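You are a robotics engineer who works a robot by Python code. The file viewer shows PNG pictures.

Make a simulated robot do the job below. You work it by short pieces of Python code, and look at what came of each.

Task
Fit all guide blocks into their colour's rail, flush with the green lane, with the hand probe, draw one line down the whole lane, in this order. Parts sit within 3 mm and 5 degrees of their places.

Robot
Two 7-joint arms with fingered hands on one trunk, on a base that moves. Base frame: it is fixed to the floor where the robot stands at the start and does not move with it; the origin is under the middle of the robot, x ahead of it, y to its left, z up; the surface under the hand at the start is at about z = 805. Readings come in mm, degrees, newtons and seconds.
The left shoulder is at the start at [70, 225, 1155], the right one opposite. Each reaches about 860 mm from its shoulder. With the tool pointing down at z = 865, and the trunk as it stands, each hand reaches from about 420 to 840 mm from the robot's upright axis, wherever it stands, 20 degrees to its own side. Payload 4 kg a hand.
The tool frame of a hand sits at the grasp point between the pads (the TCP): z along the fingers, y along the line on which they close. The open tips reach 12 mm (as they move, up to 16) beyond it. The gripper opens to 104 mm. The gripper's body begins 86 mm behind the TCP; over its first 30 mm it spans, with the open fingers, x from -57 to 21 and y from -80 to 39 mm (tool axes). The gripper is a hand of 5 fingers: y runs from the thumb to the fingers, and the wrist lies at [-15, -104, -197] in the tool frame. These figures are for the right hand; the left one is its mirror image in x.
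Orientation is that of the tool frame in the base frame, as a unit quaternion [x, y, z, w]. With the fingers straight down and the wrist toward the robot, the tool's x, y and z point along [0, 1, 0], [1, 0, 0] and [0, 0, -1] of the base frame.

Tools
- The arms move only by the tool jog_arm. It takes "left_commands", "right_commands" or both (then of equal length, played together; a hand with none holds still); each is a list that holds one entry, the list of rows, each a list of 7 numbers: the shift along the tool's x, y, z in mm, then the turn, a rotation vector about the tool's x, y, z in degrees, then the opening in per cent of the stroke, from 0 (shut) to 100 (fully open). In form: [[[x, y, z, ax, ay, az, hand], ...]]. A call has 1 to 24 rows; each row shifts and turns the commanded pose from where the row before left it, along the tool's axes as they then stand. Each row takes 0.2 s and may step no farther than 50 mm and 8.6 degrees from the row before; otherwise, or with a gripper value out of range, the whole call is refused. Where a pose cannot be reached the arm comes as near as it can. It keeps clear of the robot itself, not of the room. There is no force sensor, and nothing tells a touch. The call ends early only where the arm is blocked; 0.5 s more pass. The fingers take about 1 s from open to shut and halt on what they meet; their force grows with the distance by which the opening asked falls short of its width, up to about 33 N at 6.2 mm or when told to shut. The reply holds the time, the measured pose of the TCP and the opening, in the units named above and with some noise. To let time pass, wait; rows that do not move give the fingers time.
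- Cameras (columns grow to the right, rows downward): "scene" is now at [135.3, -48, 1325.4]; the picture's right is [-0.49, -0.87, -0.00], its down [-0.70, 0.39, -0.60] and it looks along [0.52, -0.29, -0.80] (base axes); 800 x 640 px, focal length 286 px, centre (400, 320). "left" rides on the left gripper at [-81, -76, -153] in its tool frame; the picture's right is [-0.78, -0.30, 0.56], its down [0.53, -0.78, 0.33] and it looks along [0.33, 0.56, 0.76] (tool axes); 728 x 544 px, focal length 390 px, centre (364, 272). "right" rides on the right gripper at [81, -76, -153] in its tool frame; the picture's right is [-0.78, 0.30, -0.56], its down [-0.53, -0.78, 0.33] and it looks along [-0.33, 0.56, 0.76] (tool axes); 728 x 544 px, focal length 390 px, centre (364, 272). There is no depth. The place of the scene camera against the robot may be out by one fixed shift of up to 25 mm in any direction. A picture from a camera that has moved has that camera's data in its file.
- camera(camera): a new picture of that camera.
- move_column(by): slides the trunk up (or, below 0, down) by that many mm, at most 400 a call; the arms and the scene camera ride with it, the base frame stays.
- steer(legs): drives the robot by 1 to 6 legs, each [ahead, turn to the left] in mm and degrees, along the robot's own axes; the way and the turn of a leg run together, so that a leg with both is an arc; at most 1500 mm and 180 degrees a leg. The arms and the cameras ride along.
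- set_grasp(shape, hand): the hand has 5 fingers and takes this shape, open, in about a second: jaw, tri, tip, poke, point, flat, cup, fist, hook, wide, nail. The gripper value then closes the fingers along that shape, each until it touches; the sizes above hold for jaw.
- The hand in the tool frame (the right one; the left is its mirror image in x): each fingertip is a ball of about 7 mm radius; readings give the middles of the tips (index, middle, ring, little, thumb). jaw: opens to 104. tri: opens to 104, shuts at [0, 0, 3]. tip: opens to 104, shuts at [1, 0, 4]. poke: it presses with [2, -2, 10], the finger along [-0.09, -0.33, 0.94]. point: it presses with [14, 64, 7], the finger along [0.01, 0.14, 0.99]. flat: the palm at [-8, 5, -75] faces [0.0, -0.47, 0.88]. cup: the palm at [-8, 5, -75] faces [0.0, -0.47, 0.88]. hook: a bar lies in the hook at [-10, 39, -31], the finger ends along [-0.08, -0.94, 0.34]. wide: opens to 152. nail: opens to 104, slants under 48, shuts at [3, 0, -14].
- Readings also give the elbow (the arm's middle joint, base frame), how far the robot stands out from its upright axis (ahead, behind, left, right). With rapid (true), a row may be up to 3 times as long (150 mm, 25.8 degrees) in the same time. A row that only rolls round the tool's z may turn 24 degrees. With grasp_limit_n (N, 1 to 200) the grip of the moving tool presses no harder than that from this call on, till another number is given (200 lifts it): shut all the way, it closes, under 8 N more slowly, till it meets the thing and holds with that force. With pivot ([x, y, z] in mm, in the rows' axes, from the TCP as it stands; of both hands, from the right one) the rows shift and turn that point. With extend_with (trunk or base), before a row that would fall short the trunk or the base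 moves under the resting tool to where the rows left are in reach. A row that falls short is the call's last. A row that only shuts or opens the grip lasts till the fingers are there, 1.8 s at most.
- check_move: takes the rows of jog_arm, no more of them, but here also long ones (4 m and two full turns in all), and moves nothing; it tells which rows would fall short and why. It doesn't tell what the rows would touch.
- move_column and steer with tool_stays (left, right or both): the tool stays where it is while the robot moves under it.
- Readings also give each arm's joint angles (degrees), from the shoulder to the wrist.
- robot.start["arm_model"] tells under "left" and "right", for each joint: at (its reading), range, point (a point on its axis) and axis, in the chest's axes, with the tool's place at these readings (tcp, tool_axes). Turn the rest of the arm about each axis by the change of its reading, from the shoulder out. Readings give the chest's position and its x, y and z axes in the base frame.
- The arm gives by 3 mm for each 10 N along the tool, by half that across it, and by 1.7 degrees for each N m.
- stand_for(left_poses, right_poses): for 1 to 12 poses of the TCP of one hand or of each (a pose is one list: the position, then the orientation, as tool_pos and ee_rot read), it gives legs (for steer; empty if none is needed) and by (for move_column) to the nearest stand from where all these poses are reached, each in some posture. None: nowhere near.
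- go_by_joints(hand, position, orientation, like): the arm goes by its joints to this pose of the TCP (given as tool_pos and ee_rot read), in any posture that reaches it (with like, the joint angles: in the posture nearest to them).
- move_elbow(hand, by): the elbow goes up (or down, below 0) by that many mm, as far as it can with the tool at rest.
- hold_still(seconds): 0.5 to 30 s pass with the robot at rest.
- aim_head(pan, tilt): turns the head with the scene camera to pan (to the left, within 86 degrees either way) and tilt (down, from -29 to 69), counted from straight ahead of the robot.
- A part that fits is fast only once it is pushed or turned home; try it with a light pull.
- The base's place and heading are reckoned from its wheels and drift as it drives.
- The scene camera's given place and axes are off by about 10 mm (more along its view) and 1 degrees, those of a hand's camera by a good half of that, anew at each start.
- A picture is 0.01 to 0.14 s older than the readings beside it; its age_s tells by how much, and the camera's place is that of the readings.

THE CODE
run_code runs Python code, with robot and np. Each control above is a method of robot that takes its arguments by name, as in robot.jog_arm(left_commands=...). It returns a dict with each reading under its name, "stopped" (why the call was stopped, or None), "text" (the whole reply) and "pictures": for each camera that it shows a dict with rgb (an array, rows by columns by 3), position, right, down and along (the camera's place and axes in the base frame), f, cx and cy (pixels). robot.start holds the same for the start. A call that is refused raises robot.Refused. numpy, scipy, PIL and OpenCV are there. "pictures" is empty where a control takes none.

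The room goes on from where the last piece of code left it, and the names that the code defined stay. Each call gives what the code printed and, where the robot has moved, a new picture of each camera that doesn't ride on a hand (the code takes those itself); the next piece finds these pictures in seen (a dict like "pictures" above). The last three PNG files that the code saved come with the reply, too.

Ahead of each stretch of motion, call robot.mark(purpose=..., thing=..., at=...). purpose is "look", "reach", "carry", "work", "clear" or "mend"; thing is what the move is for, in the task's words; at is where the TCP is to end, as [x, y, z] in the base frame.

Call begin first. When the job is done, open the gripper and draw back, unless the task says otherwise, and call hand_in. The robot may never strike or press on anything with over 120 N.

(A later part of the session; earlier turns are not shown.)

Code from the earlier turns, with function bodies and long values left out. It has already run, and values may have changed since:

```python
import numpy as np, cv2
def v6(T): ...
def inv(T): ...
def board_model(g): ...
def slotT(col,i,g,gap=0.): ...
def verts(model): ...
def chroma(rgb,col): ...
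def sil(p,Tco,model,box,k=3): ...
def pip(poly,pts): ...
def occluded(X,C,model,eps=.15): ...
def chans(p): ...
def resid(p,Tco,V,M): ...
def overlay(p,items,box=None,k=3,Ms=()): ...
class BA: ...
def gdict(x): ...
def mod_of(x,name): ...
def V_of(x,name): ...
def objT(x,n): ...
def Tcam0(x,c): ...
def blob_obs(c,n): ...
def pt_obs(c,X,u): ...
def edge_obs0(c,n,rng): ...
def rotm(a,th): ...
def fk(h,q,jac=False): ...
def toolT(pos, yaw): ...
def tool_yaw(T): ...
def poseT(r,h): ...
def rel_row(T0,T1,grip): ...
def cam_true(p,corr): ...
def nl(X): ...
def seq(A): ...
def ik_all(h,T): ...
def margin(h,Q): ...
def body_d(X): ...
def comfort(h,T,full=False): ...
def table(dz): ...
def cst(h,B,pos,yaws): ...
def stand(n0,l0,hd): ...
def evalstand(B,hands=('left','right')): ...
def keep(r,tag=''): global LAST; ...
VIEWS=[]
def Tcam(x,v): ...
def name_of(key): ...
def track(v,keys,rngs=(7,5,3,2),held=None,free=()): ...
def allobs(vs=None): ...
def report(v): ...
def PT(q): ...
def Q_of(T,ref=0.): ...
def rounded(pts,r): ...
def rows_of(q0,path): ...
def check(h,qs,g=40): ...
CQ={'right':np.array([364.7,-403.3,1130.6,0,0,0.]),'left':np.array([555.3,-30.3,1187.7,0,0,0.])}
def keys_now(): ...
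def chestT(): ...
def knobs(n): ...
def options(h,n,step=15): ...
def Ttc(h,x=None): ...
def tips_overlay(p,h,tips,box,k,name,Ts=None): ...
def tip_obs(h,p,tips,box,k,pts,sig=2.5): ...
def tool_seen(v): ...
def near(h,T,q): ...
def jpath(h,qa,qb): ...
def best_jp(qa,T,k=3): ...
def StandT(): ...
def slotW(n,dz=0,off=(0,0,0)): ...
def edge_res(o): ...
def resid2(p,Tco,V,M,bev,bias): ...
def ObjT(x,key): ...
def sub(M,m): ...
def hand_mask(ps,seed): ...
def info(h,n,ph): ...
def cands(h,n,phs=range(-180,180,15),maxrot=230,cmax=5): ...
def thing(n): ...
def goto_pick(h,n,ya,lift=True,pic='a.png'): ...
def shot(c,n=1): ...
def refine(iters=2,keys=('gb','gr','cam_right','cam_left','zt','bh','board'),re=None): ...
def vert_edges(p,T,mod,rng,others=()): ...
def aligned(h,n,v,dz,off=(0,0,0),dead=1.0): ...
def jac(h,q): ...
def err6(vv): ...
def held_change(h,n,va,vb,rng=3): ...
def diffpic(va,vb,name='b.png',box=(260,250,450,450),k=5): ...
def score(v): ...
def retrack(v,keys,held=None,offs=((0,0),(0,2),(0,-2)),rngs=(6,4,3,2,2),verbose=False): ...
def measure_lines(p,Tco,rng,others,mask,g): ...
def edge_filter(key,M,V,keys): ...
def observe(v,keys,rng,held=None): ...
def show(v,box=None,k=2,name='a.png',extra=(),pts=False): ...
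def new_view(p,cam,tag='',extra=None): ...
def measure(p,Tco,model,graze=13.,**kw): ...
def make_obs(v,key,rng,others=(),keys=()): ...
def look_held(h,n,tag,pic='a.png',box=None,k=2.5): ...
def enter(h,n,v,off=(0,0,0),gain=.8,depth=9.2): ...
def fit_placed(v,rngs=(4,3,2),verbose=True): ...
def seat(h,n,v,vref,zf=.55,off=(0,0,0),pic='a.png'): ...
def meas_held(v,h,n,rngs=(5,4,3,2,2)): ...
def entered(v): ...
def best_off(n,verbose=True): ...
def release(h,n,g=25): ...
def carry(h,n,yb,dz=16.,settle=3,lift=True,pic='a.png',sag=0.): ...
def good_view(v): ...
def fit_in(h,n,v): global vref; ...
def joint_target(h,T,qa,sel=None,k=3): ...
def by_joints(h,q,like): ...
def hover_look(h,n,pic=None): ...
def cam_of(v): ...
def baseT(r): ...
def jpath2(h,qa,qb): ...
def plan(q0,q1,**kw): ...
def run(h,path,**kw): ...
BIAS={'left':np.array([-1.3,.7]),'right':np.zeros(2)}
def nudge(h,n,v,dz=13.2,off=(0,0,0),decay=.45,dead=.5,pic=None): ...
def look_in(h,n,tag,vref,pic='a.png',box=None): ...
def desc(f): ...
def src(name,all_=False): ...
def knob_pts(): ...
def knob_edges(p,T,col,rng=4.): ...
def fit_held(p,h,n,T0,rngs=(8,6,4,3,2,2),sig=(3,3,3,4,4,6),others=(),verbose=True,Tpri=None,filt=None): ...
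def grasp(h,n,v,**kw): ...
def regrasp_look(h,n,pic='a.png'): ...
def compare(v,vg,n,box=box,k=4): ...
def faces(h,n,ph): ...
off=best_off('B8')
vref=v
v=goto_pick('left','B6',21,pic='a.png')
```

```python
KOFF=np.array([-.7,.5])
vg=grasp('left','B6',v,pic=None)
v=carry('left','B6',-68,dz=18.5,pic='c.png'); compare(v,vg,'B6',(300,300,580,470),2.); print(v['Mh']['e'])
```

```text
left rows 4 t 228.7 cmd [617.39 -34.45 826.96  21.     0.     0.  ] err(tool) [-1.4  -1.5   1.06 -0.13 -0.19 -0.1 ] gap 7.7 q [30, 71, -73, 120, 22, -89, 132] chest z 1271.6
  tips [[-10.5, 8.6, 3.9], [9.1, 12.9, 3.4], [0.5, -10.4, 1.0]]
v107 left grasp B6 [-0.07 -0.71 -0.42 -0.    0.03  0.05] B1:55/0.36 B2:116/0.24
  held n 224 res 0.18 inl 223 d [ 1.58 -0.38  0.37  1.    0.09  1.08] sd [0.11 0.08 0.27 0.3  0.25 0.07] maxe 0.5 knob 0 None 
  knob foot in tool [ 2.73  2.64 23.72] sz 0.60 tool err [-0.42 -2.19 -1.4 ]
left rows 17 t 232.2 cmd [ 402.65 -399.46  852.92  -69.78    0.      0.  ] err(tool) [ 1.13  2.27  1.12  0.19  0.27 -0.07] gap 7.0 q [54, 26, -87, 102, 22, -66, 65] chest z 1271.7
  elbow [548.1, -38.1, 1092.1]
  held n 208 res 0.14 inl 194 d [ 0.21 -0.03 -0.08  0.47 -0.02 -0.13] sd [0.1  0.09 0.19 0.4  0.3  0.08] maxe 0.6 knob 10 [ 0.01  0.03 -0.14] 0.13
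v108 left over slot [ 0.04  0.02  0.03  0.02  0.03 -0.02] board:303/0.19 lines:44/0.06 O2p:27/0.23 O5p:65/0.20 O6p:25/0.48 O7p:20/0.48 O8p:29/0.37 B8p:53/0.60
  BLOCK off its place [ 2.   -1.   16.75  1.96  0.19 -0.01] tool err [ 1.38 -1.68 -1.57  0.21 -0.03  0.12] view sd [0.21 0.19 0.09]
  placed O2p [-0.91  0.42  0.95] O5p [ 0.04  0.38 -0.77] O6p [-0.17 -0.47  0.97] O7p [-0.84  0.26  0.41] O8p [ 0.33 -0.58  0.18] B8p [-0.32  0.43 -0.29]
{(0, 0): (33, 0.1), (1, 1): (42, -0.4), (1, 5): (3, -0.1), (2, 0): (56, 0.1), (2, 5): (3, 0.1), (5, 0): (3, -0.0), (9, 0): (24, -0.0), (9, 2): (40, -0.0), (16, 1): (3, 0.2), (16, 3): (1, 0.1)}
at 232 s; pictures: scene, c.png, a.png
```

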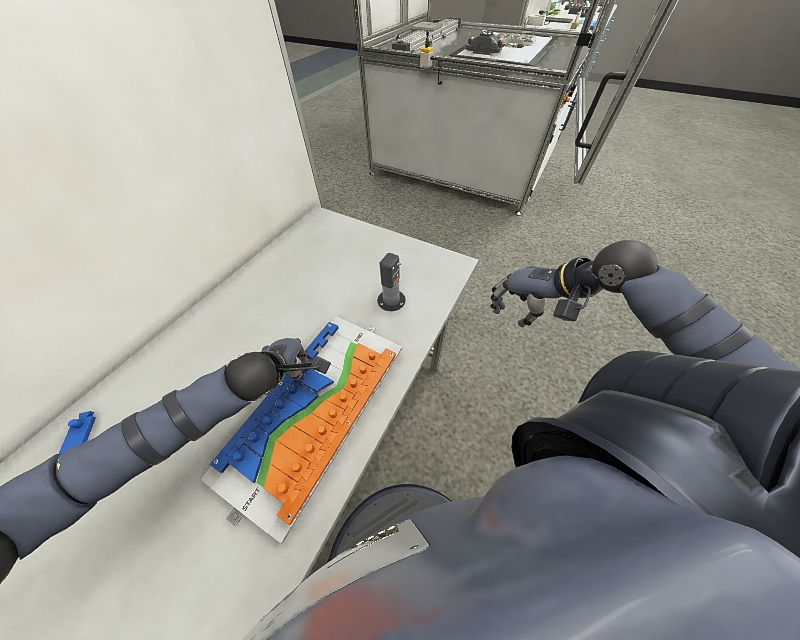

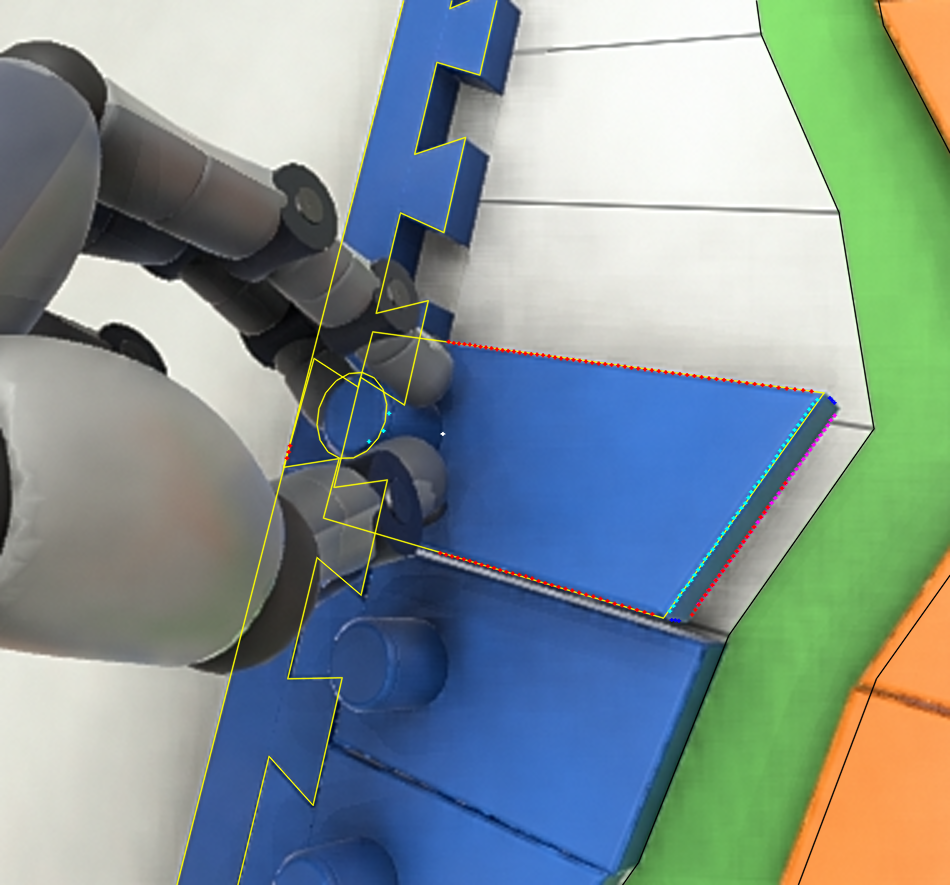

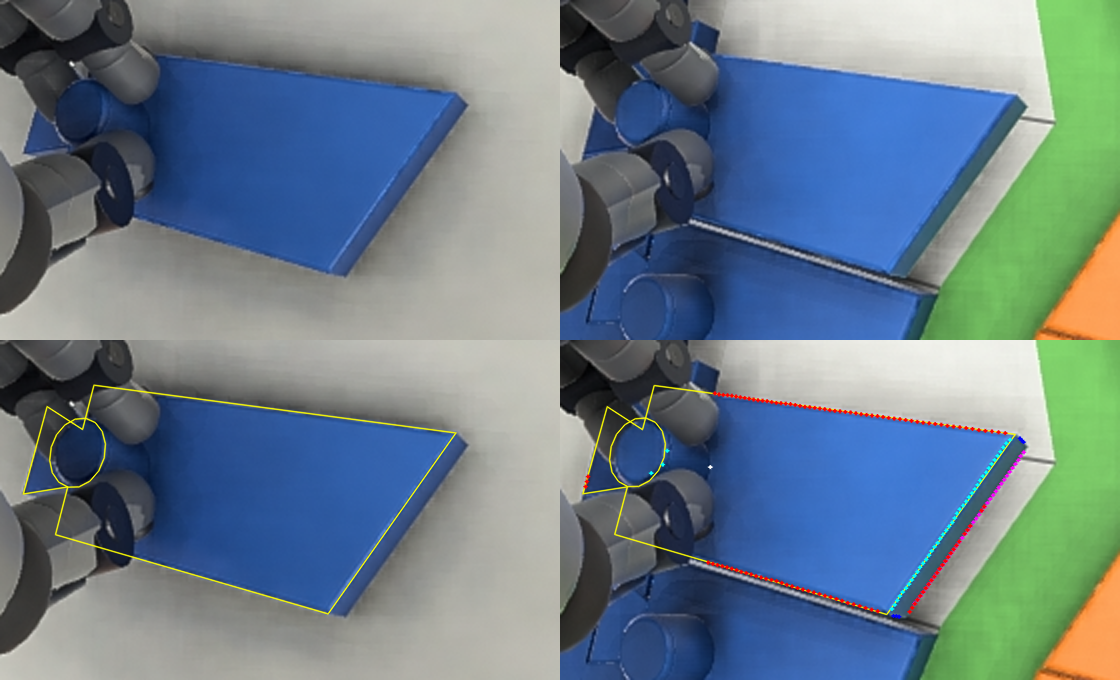

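```python
BIAS['left']=np.array([.4,-1.4])
def entered(v):
    e=v6(v['e']); d=v['d']
    return e[2]<10.3 and -.8<d[2]<.45 and np.abs(d[3:5]).max()<1.0
v,ok=fit_in('left','B6',v); print(ok)
```

```text
aim y -0.00 turn 0.00 least margin 0.58 [(1, array([-0.94,  0.43, -0.29]))]
  nudge [-1.01  2.   -3.45  0.   -1.25 -0.93]
left rows 2 t 233.0 cmd [ 401.64 -397.47  849.47  -69.78   -1.25   -0.93] err(tool) [ 2.    3.12 -0.09  0.01  0.01 -0.18] gap 7.0 q [52, 28, -86, 103, 20, -64, 66] chest z 1271.7
  held n 181 res 0.17 inl 167 d [ 0.22 -0.15 -0.09  0.47 -0.14 -0.25] sd [0.11 0.09 0.23 0.42 0.46 0.1 ] maxe 0.8 knob 11 [-0.05  0.04 -0.18] 0.2
v109 left at slot [-1.33 -0.39 -0.28  0.04 -0.01  0.06] board:300/0.16 lines:44/0.03 O2p:27/0.12 O5p:61/0.24 O6p:28/0.44 O7p:21/0.15 O8p:29/0.59 B8p:55/0.19
  BLOCK off its place [ 1.17  0.41 13.9   0.14  0.2  -0.1 ] tool err [ 2.24 -1.23 -0.97 -0.01  0.16  0.15] view sd [0.19 0.18 0.08]
  enter [-0.99 -0.08 -1.48  0.1   0.    0.  ]
left rows 3 t 234.1 cmd [ 400.65 -397.54  844.79  -69.68   -1.25   -0.93] err(tool) [ 0.83  1.09  0.7   0.13  0.03 -0.08] gap 7.0 q [52, 27, -87, 103, 20, -64, 66] chest z 1271.7
  tips [[-9.2, 8.4, 3.3], [9.1, 12.9, 3.4], [0.4, -9.7, 3.1]]
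  v110 entering in-hand change [ 0.04  0.05 -0.03  0.32  0.4  -0.09] 
  BLOCK off its place [-0.98  0.1   8.96  0.5   0.61 -0.2 ] tool err [ 1.15 -1.03 -1.09]
left rows 2 t 234.7 cmd [ 401.19 -397.8   836.38  -69.54   -1.25   -0.93] err(tool) [ 0.97  0.58 -0.32  0.02  0.    0.06] gap 7.0 q [51, 27, -87, 102, 19, -63, 66] chest z 1271.7
  v111 seated in-hand change [-0.05  0.19  0.26 -1.05  0.34  0.23] 
  BLOCK off its place [-1.14 -0.07  1.1  -0.98  0.49  0.11] tool err [ 0.52 -0.6  -0.87]
True
at 235 s; pictures: scene, a.png, b.png
```

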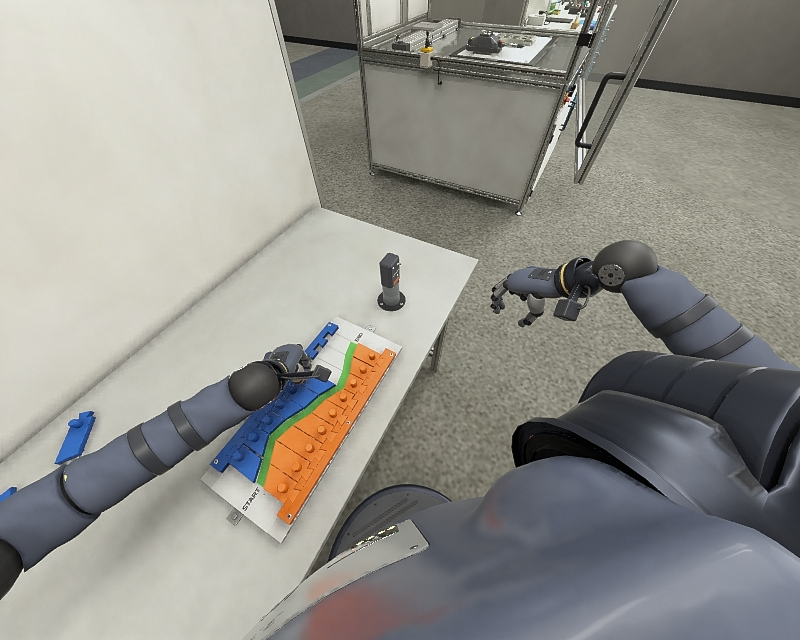

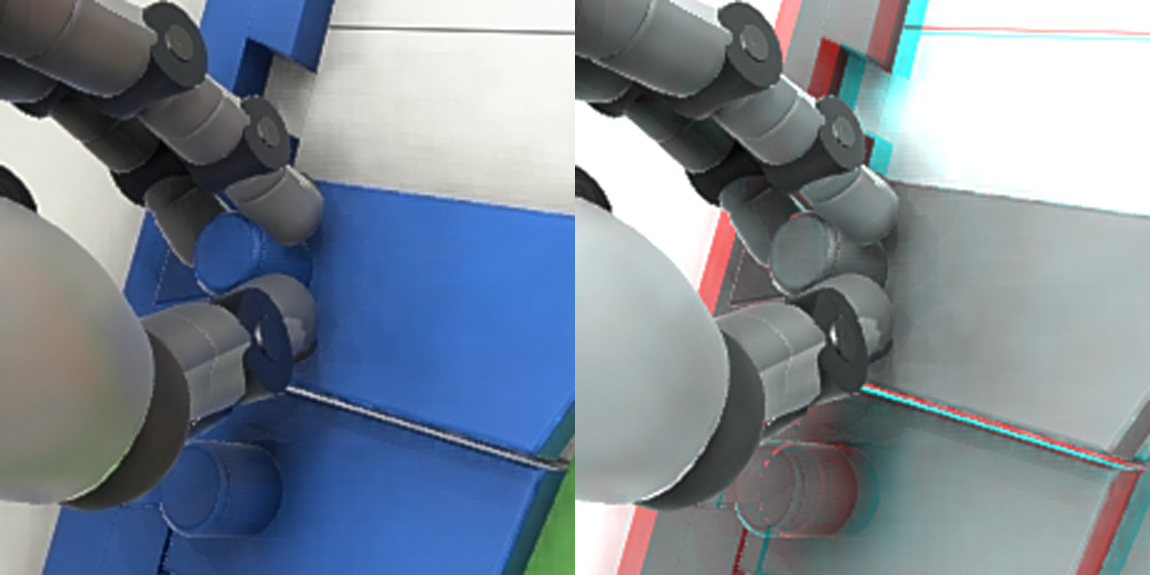

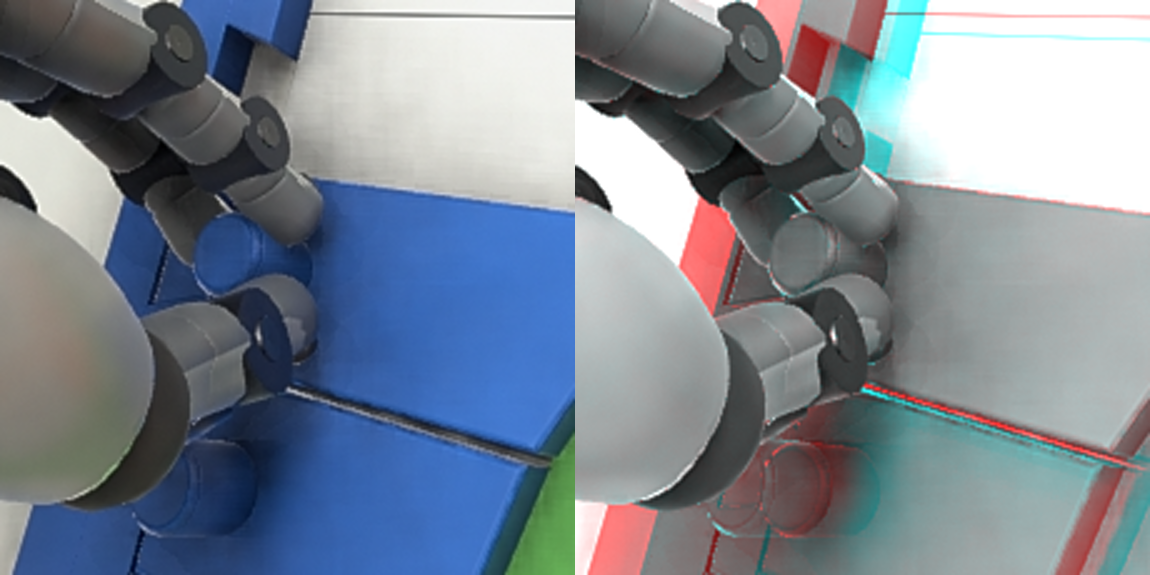

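```python
def push_back(h,n,d):
    dw=(inv(StandT())@slotW(n))[:3,:3]@[d,0,0]; q1=CQ[h]+np.r_[dw[:2],0,0,0,0]
    robot.mark(purpose='work',thing=thing(n),at=[float(a) for a in q1[:3]])
    run(h,[(q1,0)]); return look_in(h,n,'pushed',VIEWS[-1],pic=None)
v=push_back('left','B6',1.4)
for n in ['B3']:
    print(n, knobs(n)[0][:3,3], knobs(n)[1][:3,3]); 
    for c in cands('left',n,range(-60,61,15)): print('   ',c,faces('left',n,c[0]))
```

```text
left rows 1 t 235.2 cmd [ 402.53 -398.19  836.38  -69.54   -1.25   -0.93] err(tool) [ 0.05  0.35 -0.21  0.17 -0.2   0.17] gap 6.5 q [51, 27, -87, 101, 19, -62, 66] chest z 1271.7
  v112 pushed in-hand change [-0.1   0.36  0.23 -0.16 -0.2  -0.37] 
  BLOCK off its place [-0.83 -0.2   1.17 -1.16  0.35 -0.26] tool err [-0.56 -0.63 -1.06]
B3 [ 854.05 -194.29  801.47] [ 395.52 -439.57  810.65]
    (-15, -79, -31, 58, 4.3, 0.22) [-25, 11, 14]
    (0, -64, -16, 53, 1.0, 0.27) [-31, 6, 21]
    (15, -49, -1, 68, 0.4, 0.4) [-36, 0, 26]
    (30, -34, 14, 83, 0.8, 0.29) [-38, -7, 28]
    (45, -19, 29, 98, 1.3, 0.23) [-37, -14, 28]
    (60, -4, 44, 113, 2.4, 0.23) [-34, -21, 25]
    (60, -364, -316, 343, 2.4, 0.23) [-34, -21, 25]
at 235 s; pictures: scene
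```

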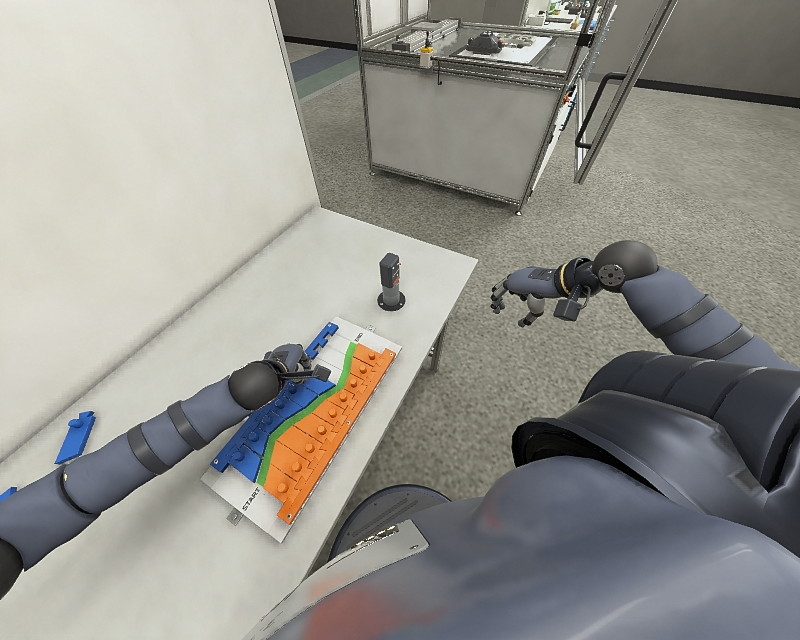

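```python
release('left','B6')
v=goto_pick('left','B3',-62,pic='a.png'); print(LAST['left_elbow'])
```

```text
left rows 1 t 236.7 cmd [ 402.53 -398.19  836.38  -69.54   -1.25   -0.93] err(tool) [ 1.04  0.03  1.77  0.17 -0.2   0.17] gap 26.8 q [51, 27, -87, 101, 19, -62, 66] chest z 1271.7
left rows 13 t 239.8 cmd [ 854.05 -194.29  866.27  -62.      0.      0.  ] err(tool) [ 0.9   3.32 -0.13 -0.08 -0.14 -0.02] gap 38.5 q [60, 55, -78, 52, 101, -35, -27] chest z 1272.0
v113 left hover B3 [ 0.96 -0.89 -1.32  0.02  0.07 -0.01] B3:210/0.12
  tool seen - cmd [ 0.68 -2.54 -0.05  0.06 -0.04 -0.15]
[605.5, 96.4, 1172.6]
at 240 s; pictures: scene, a.png
```

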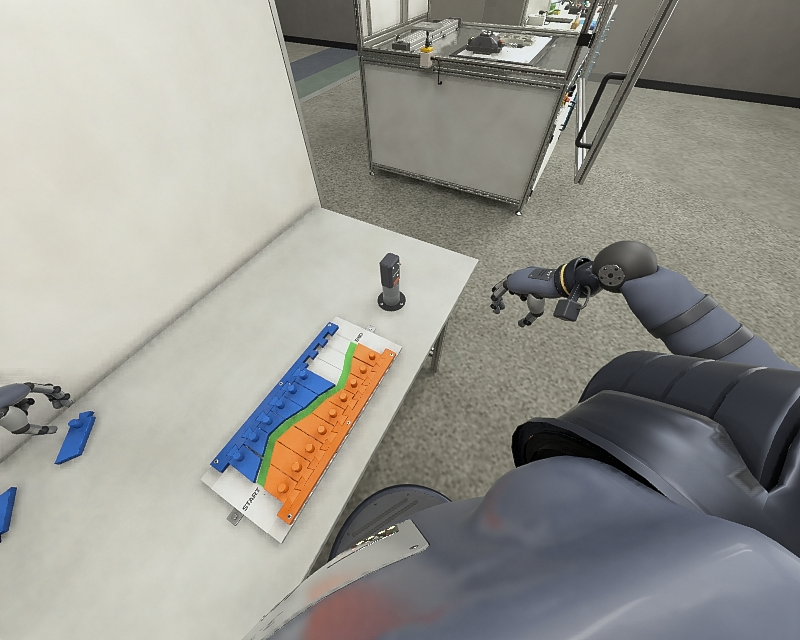

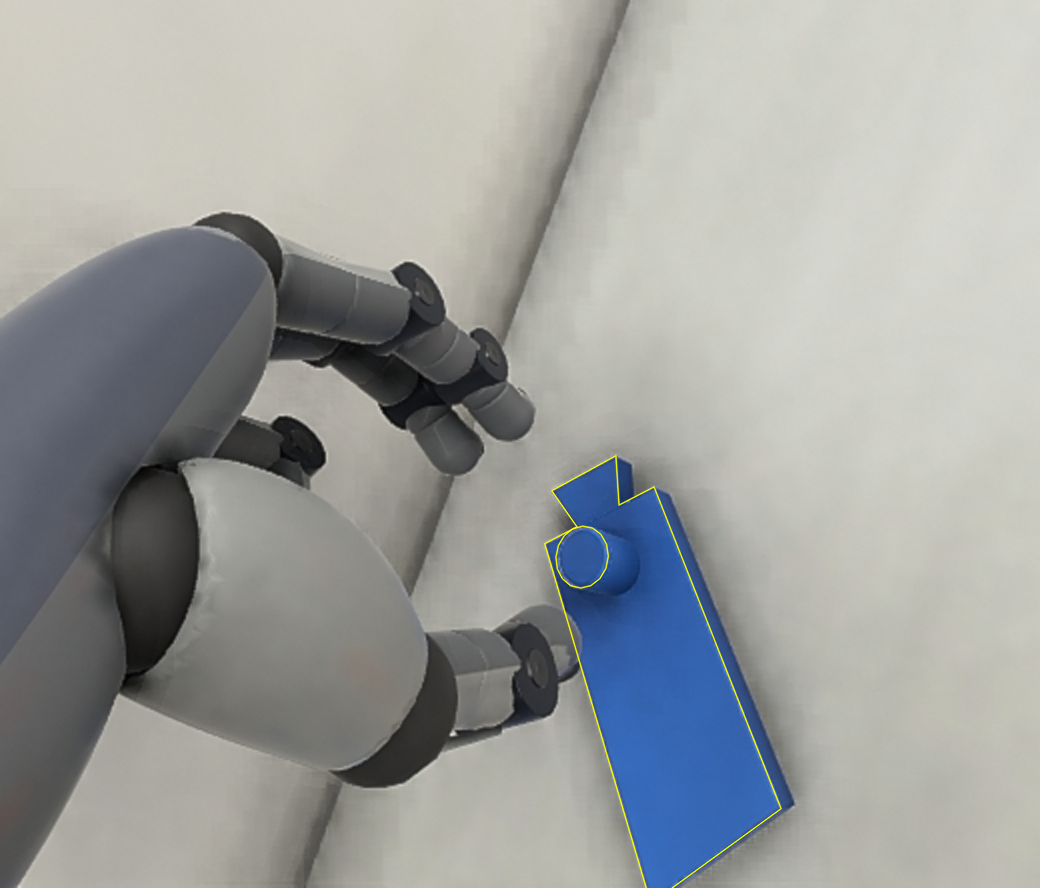

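```python
ZG=25.4; vg=grasp('left','B3',v,pic=None); ZG=24.8
v=carry('left','B3',-14,dz=18.5,pic='c.png'); compare(v,vg,'B3',(300,285,500,544),2.2); print(v['Mh']['e'])
```

```text
left rows 4 t 242.3 cmd [ 852.94 -193.25  826.9   -62.      0.      0.  ] err(tool) [-0.76 -0.8   0.6  -0.11 -0.03 -0.13] gap 7.9 q [55, 52, -75, 47, 104, -33, -33] chest z 1271.9
  tips [[-9.0, 6.6, 4.2], [8.3, 9.2, 4.3], [0.5, -13.0, 3.2]]
v114 left grasp B3 [0. 0. 0. 0. 0. 0.] 
  held n 269 res 0.07 inl 269 d [-3.72  0.6  -0.92 -0.28 -0.2   3.02] sd [0.32 0.2  0.42 0.34 0.3  0.13] maxe 1.0 knob 0 None 
  knob foot in tool [ 2.48  0.74 24.67] sz 0.60 tool err [-2.57  1.92 -1.67]
left rows 17 t 245.9 cmd [ 393.5  -441.55  853.81  -16.83    0.      0.  ] err(tool) [ 1.23  3.91 -0.09 -0.02 -0.16 -0.25] gap 8.2 q [56, 4, -87, 82, 21, -99, 109] chest z 1271.4
  elbow [475.5, -139.3, 1085.1]
  held n 158 res 0.09 inl 158 d [ 0.15  0.4   0.    0.3  -0.53 -0.96] sd [0.21 0.19 0.29 0.58 0.66 0.26] maxe 1.5 knob 10 [-0.01  0.02 -0.04] 0.07
v115 left over slot [ 0.15 -1.93 -0.37  0.02  0.1   0.05] board:274/0.16 lines:44/0.09 B5p:17/0.29 B7p:15/0.55 B9p:19/0.62
  BLOCK off its place [ 3.5   0.35 18.53 -0.11 -0.63 -0.85] tool err [ 3.06 -0.77 -0.02 -0.1  -0.01  0.12] view sd [0.21 0.25 0.11]
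  placed B5p [ 0.37 -0.03  0.23] B7p [ 0.41 -0.29  0.38] B9p [-0.04  0.15  1.14]
{(2, 1): (16, 0.2), (3, 0): (1, -0.0), (3, 5): (3, 0.3), (5, 5): (3, -0.2), (10, 0): (70, 0.3), (10, 2): (63, -0.3), (16, 1): (2, 0.1)}
at 246 s; pictures: scene, c.png, a.png
```

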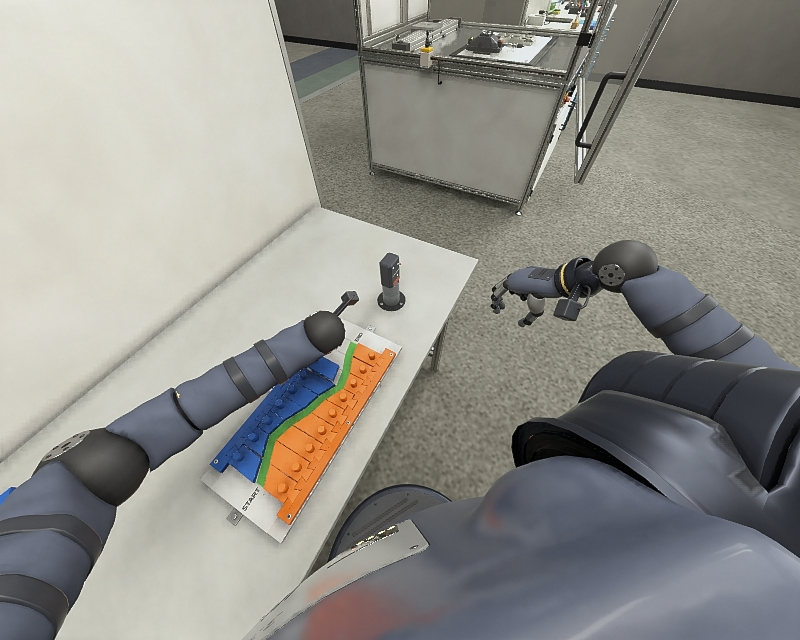

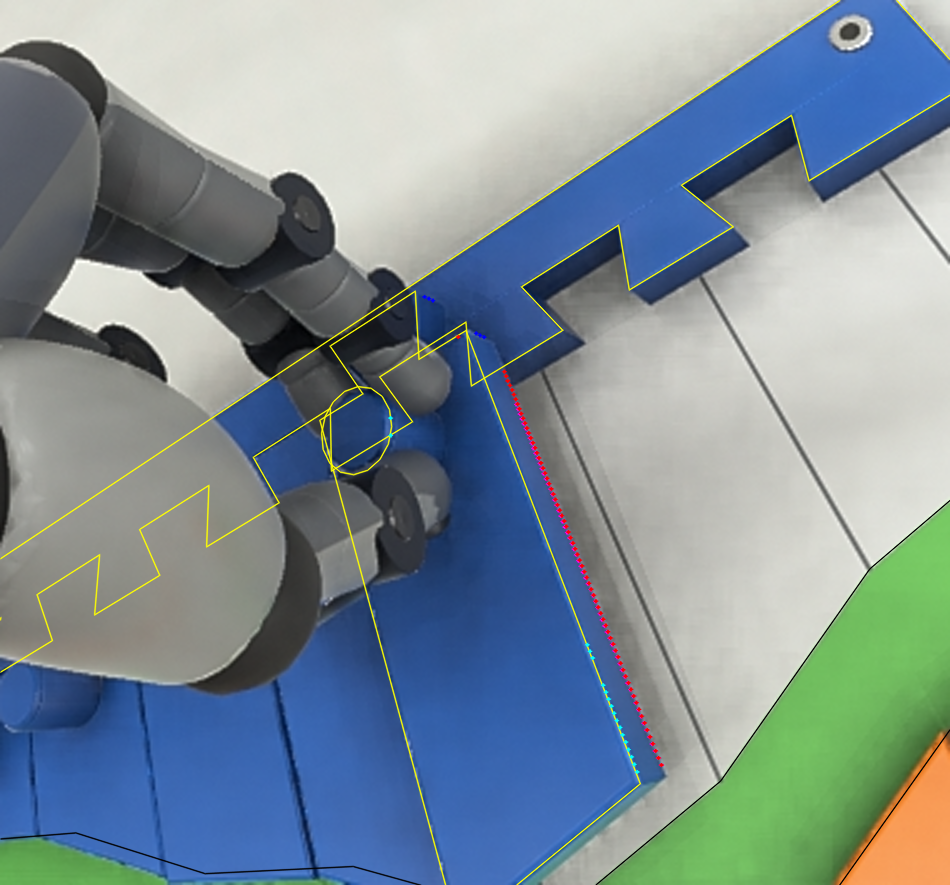

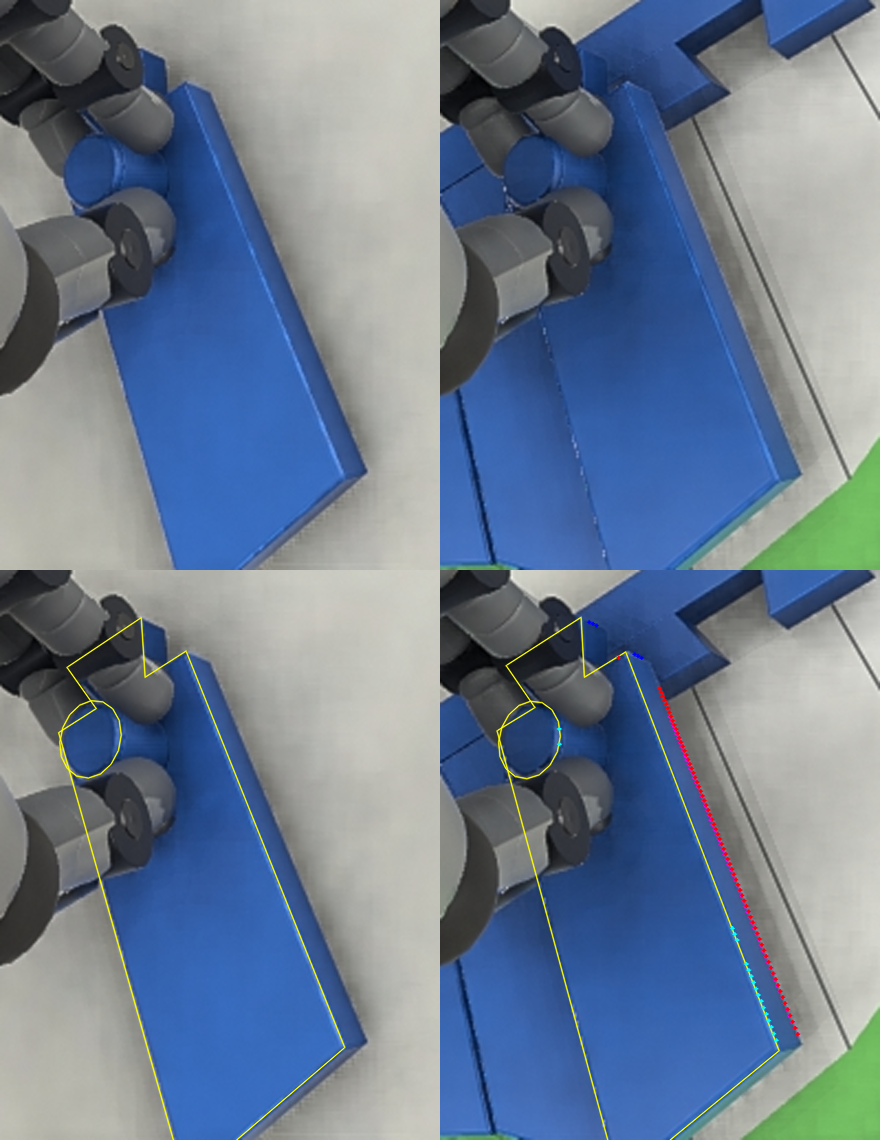

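```python
BIAS['left']=np.array([1.2,-1.2])
v,ok=fit_in('left','B3',v); print(ok)
```

```text
aim y -0.00 turn 0.00 least margin 0.58 [(1, array([-1.2 , -0.14, -0.18]))]
  nudge [-2.55  0.58 -5.21  0.85  0.23 -0.  ]
left rows 2 t 246.8 cmd [ 390.95 -440.96  848.59  -15.99    0.23   -0.  ] err(tool) [ 1.04  1.94  0.49 -0.39  0.03  0.11] gap 7.6 q [55, 4, -87, 82, 21, -99, 110] chest z 1271.4
  held n 180 res 0.07 inl 177 d [ 0.25  0.54 -0.01  0.36 -0.19 -2.27] sd [0.2  0.19 0.29 0.59 0.65 0.26] maxe 1.8 knob 10 [-0.02  0.04 -0.02] 0.05
v116 left at slot [-0.55 -1.64 -0.    0.02  0.11  0.09] board:279/0.18 lines:37/0.07 B5p:17/0.22 B7p:18/0.52 B8p:13/0.37 B9p:17/0.67
  BLOCK off its place [ 0.07  0.04 13.1  -0.02 -0.32 -1.61] tool err [ 2.28 -0.68 -0.14 -0.15 -0.26 -0.18] view sd [0.2  0.24 0.1 ]
  nudge [-0.12 -0.49  0.17  1.61 -0.    0.  ]
left rows 2 t 247.3 cmd [ 390.82 -441.45  848.77  -14.37    0.23    0.  ] err(tool) [-0.62  1.79 -0.64  0.21  0.19  0.01] gap 7.6 q [55, 3, -87, 80, 21, -99, 110] chest z 1271.4
  held n 180 res 0.08 inl 177 d [ 0.26  0.59  0.   -0.04 -0.78 -2.44] sd [0.2  0.18 0.29 0.58 0.64 0.26] maxe 1.6 knob 11 [-0.02  0.06 -0.05] 0.1
v117 left at slot [ 0.52 -1.13 -0.2  -0.04  0.06  0.03] board:271/0.17 lines:25/0.08 B5p:16/0.27 B7p:30/0.35 B8p:12/0.06 B9p:18/0.55
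  BLOCK off its place [-1.58 -1.54 12.44 -0.21 -0.4  -0.04] tool err [ 0.34 -1.7  -1.01  0.18  0.18 -0.06] view sd [0.24 0.25 0.11]
STOP: not settling
False
at 247 s; pictures: scene
```

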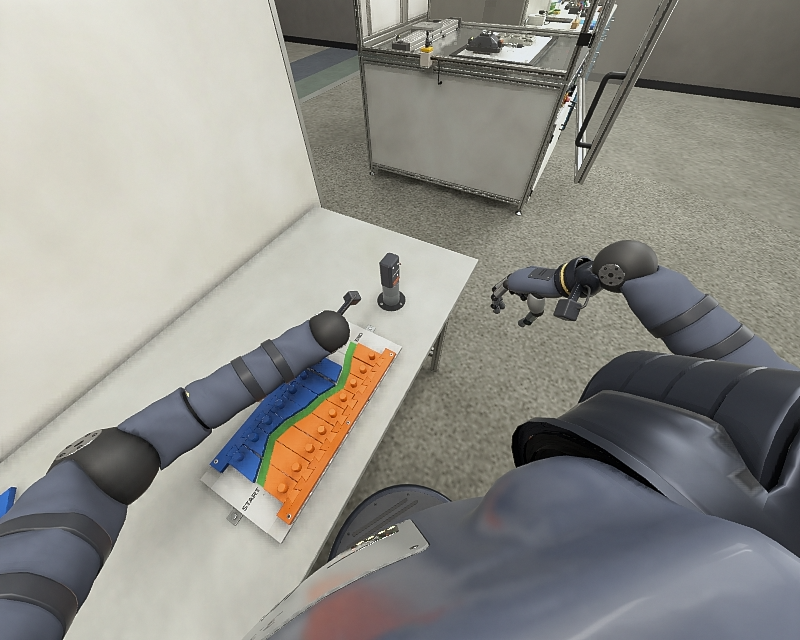

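```python
def shift(h,n,v,off=(0,0,0),gain=.85,dz=12.9):
    q0=CQ[h]; q1=aligned(h,n,v,dz,off,dead=3); q1[4:]=q0[4:]; q1[:2]=q0[:2]+gain*(q1[:2]-q0[:2]); print('  shift',q1-q0)
    run(h,[(q1,0)]); return look_held(h,n,'at slot',pic=None)
def finish(h,n,v,off=(0,0,0),tol=1.25):
    global vref
    e=v6(v['e'])-[0,off[1],0,0,0,off[2]]
    if not(good_view(v) and np.abs(e[:2]).max()<tol and np.abs(e[3:5]).max()<1.4 and abs(e[5])<.9): print('STOP: not aligned'); return v,False
    vref=v; v=enter(h,n,v,off=off,gain=.8)
    if not entered(v): print('STOP: not entered'); return v,False
    v=seat(h,n,v,vref,off=off,pic='b.png'); return v,v6(v['e'])[2]<1.8
v=shift('left','B3',v); v,ok=finish('left','B3',v); print(ok)
```

```text
shift [1.65 0.87 0.43 0.04 0.   0.  ]
left rows 1 t 247.8 cmd [ 392.47 -440.58  849.19  -14.33    0.23    0.  ] err(tool) [ 0.34  2.62 -0.12  0.21  0.19  0.05] gap 7.6 q [55, 3, -86, 81, 21, -99, 110] chest z 1271.4
  held n 185 res 0.08 inl 185 d [ 0.31  0.54 -0.03  0.38  0.17 -2.43] sd [0.2  0.18 0.29 0.52 0.57 0.25] maxe 1.7 knob 11 [ 0.01  0.04 -0.05] 0.12
v118 left at slot [-0.43 -0.69  0.93 -0.01  0.1   0.03] board:287/0.15 lines:41/0.08 B5p:17/0.15 B7p:27/0.47 B8p:13/0.10 B9p:14/0.62
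  BLOCK off its place [ 0.65  1.07 12.83  0.24  0.57 -0.04] tool err [ 1.81 -0.89 -0.76  0.23  0.17 -0.11] view sd [0.2  0.24 0.1 ]
  enter [-0.74 -0.69 -0.38  0.04  0.    0.  ]
left rows 3 t 248.7 cmd [ 391.73 -441.26  845.62  -14.29    0.23    0.  ] err(tool) [-0.5   1.44  0.61  0.21  0.19  0.09] gap 7.6 q [55, 3, -87, 80, 21, -99, 110] chest z 1271.4
  tips [[-7.3, 7.1, 3.2], [8.7, 11.1, 4.6], [1.4, -12.2, 1.8]]
  v119 entering in-hand change [-0.07  0.09  0.04  0.46  0.22  0.56] 
  BLOCK off its place [-1.02  0.23  9.04  0.75  0.79  0.54] tool err [ 0.73 -1.   -0.96]
left rows 2 t 249.4 cmd [ 392.31 -441.47  837.12  -14.67    0.23    0.  ] err(tool) [ 0.67  1.89  0.22  0.21  0.19 -0.29] gap 7.6 q [55, 3, -88, 79, 21, -98, 111] chest z 1271.4
  v120 seated in-hand change [ 0.17  0.43 -0.35 -0.02 -0.67 -0.12] 
  BLOCK off its place [ 0.96  0.29  0.13  0.2  -0.2  -0.22] tool err [ 1.52 -1.07 -1.25]
True
at 249 s; pictures: scene, a.png, b.png
```

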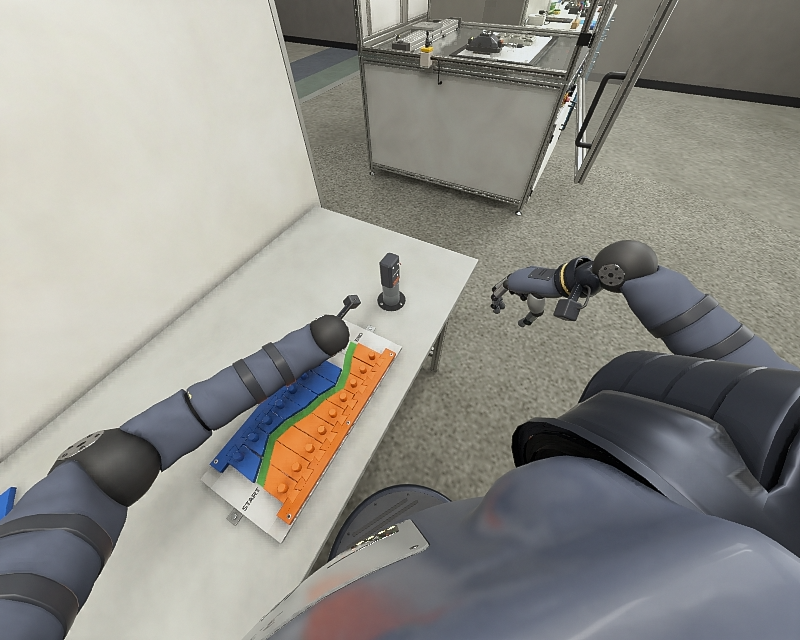

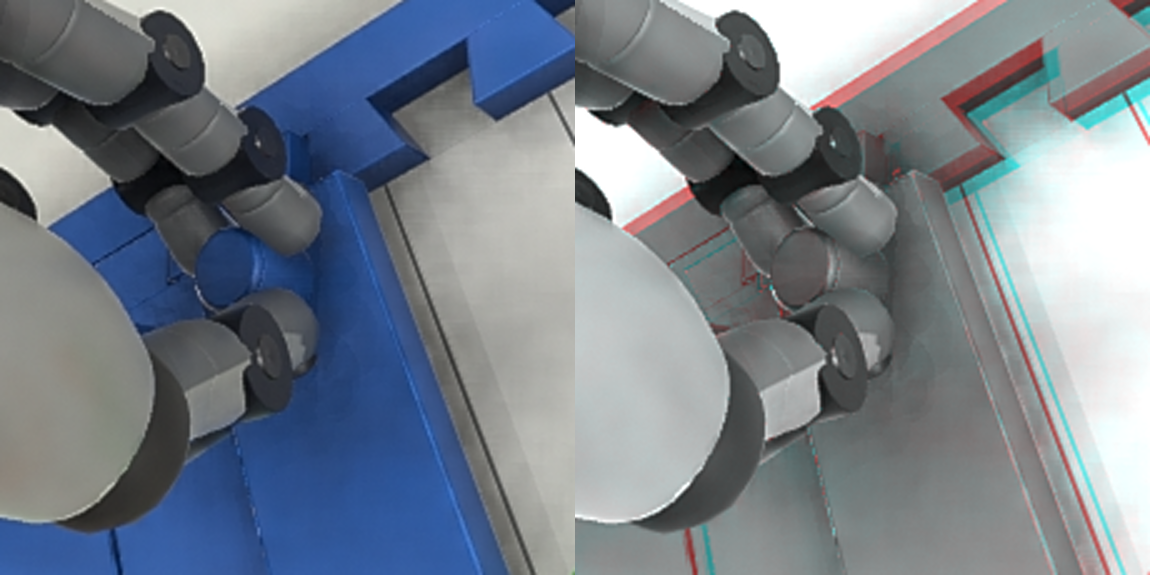

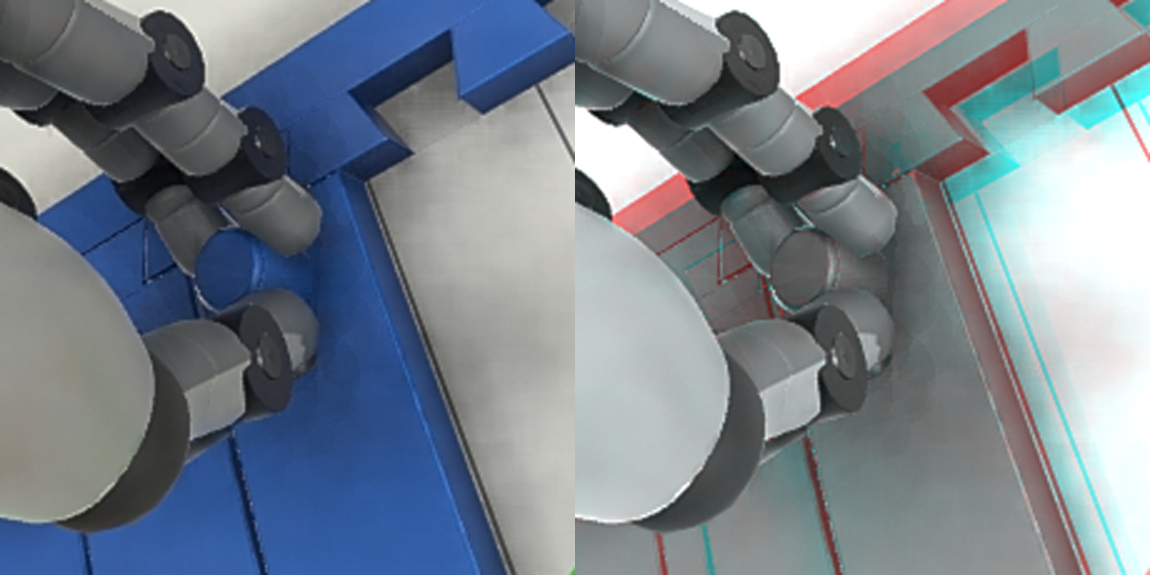

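```python
for n in ['B2','B1']:
    print(n, knobs(n)[0][:3,3], knobs(n)[1][:3,3], nl(StandT()@knobs(n)[0][:,3]) if False else ''); 
    for c in cands('left',n): print('   ',c,faces('left',n,c[0]))
```

```text
B2 [856.05  -4.   801.47] [ 384.32 -477.97  810.65] 
    (-165, -33, -181, 167, 4.8, 0.29) [24, -38, -34]
    (-150, -18, -166, 152, 0.8, 0.31) [27, -33, -37]
    (-135, -3, -151, 159, 0.0, 0.36) [28, -26, -38]
    (-120, 12, -136, 174, 0.0, 0.4) [27, -19, -36]
    (-105, 27, -121, 189, 0.0, 0.44) [23, -10, -32]
    (-90, 42, -106, 204, 0.0, 0.3) [16, -2, -27]
    (-75, 57, -91, 219, 0.0, 0.29) [8, 6, -19]
    (-60, 72, -76, 234, 0.1, 0.26) [0, 13, -11]
    (-45, 87, -61, 249, 2.7, 0.25) [-9, 17, -3]
B1 [930.08  90.57 801.47] [ 373.12 -516.37  810.65] 
    (-45, -27, -61, 47, 1.6, 0.31) [-9, 23, -3]
    (-30, -12, -46, 36, 0.4, 0.3) [-17, 23, 6]
    (-15, 3, -31, 51, 0.4, 0.26) [-24, 20, 13]
    (0, 18, -16, 66, 0.8, 0.24) [-31, 15, 20]
    (15, 33, -1, 81, 2.2, 0.24) [-35, 9, 25]
at 249 s; pictures: scene
```

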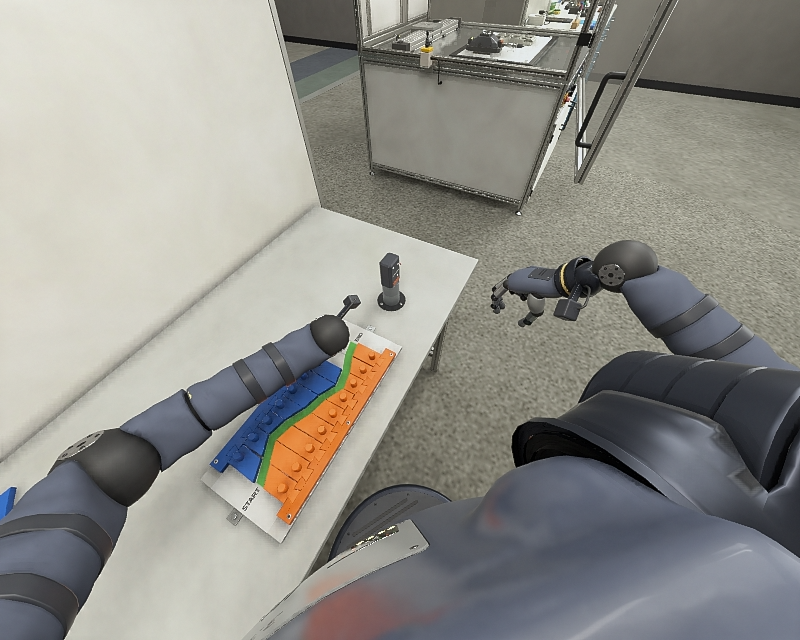

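```python
release('left','B3')
v=goto_pick('left','B2',72,pic='a.png'); print(LAST['left_elbow'])
```

```text
left rows 1 t 250.9 cmd [ 392.31 -441.47  837.12  -14.67    0.23    0.  ] err(tool) [ 0.52  1.72  0.32  0.21  0.19 -0.29] gap 26.6 q [55, 3, -88, 79, 21, -98, 111] chest z 1271.4
left rows 16 t 254.7 cmd [856.05  -4.   866.27  72.     0.     0.  ] err(tool) [1.22 2.96 4.57 0.   0.   0.06] gap 39.0 q [49, 54, -58, 56, 40, -94, 122] chest z 1272.6
v121 left hover B2 [ 0.3  -0.14 -0.36  0.07 -0.04 -0.04] B1:130/0.22 B2:84/0.24
  tool seen - cmd [-1.84  2.62 -4.72  0.03 -0.08  0.08]
[588.6, 107.3, 1144.4]
at 255 s; pictures: scene, a.png
```

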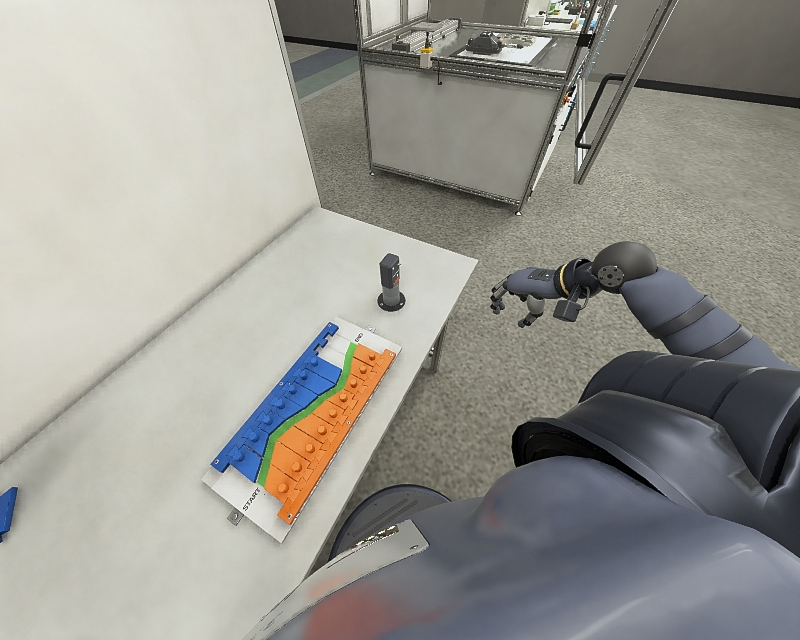

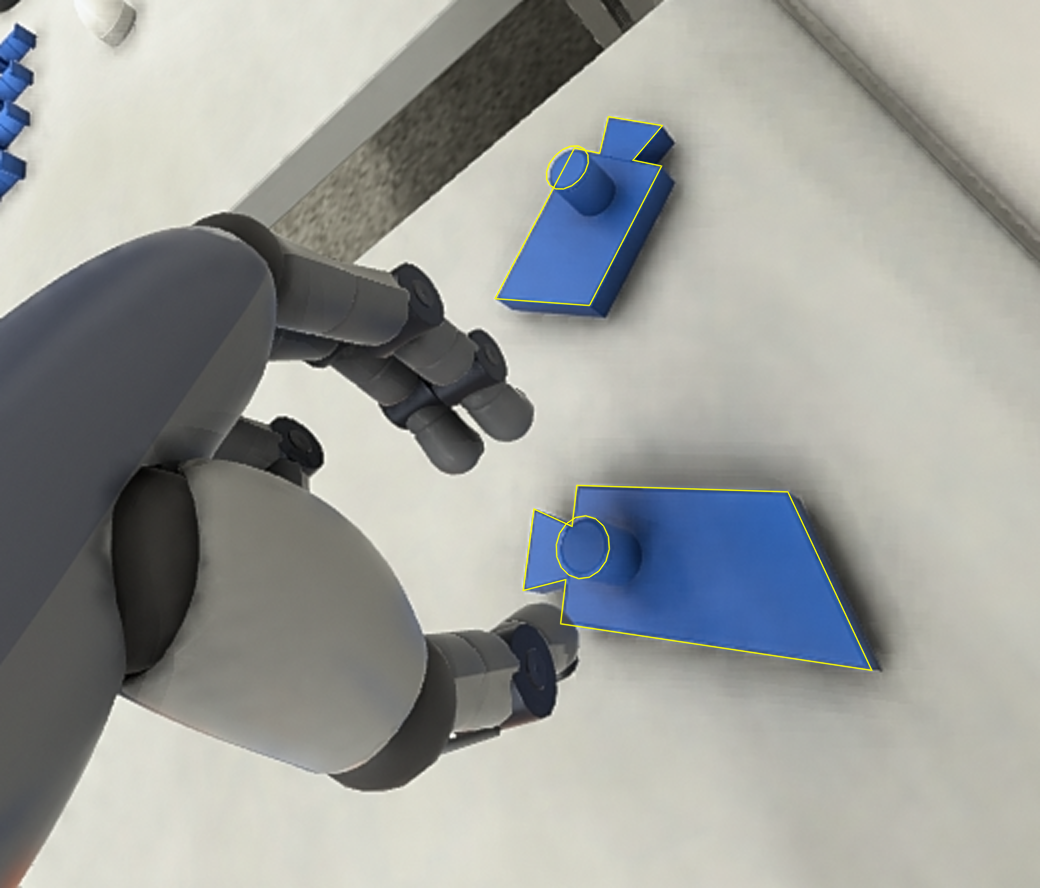

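```python
ZG=25.4; vg=grasp('left','B2',v,pic=None); ZG=24.8
v=carry('left','B2',-76,dz=18.5,pic='c.png'); compare(v,vg,'B2',(300,300,580,470),2.); print(v['Mh']['e'])
```

```text
left rows 4 t 256.9 cmd [857.31  -5.83 828.76  72.     0.     0.  ] err(tool) [-0.56  1.16  3.36  0.02  0.11  0.06] gap 10.3 q [48, 50, -58, 48, 39, -89, 121] chest z 1272.6
  tips [[-7.9, 9.2, 3.8], [8.4, 9.8, 3.7], [0.2, -14.3, 2.6]]
v122 left grasp B2 [ 0.34 -0.43  0.02  0.03  0.    0.02] B1:117/0.15
  held n 128 res 0.18 inl 126 d [-0.12  1.36  0.5  -0.25  0.05 -0.51] sd [0.2  0.11 0.3  0.37 0.3  0.08] maxe 1.4 knob 0 None 
  knob foot in tool [ 1.22 -0.53 24.04] sz 0.46 tool err [-0.74  0.92 -2.74]
left rows 23 t 261.6 cmd [ 382.67 -478.61  853.22  -75.49    0.      0.  ] err(tool) [-0.05  1.11 -0.58 -0.13  0.1  -0.2 ] gap 8.1 q [59, 14, -88, 86, 29, -59, 58] chest z 1272.5
  elbow [518.2, -104.5, 1104.6]
  held n 92 res 0.15 inl 92 d [-0.05 -1.37  0.32  0.93 -0.81  0.06] sd [0.2  0.12 0.24 0.59 0.47 0.09] maxe 1.7 knob 9 [ 0.05 -0.08  0.03] 0.13
v123 left over slot [-1.74 -0.8  -0.74  0.07  0.09 -0.02] board:144/0.19 lines:11/0.04 O5p:72/0.15 O6p:24/0.11 O8p:28/0.28 B3p:88/0.86
  BLOCK off its place [ 0.1  -1.93 19.02  0.47 -0.77  0.18] tool err [-0.4  -0.8   0.05 -0.15 -0.02  0.12] view sd [0.23 0.23 0.16]
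  placed O5p [ 0.01  0.38 -0.78] O6p [-0.2  -0.49  0.91] O8p [ 0.33 -0.65  0.1 ] B3p [0.23 0.08 0.14]
{(0, 0): (47, 0.3), (1, 1): (7, -0.4), (2, 0): (30, 0.3), (2, 5): (3, -0.1), (5, 0): (1, 0.0), (16, 1): (2, 0.1), (16, 3): (2, 0.1)}
at 262 s; pictures: scene, c.png, a.png
```

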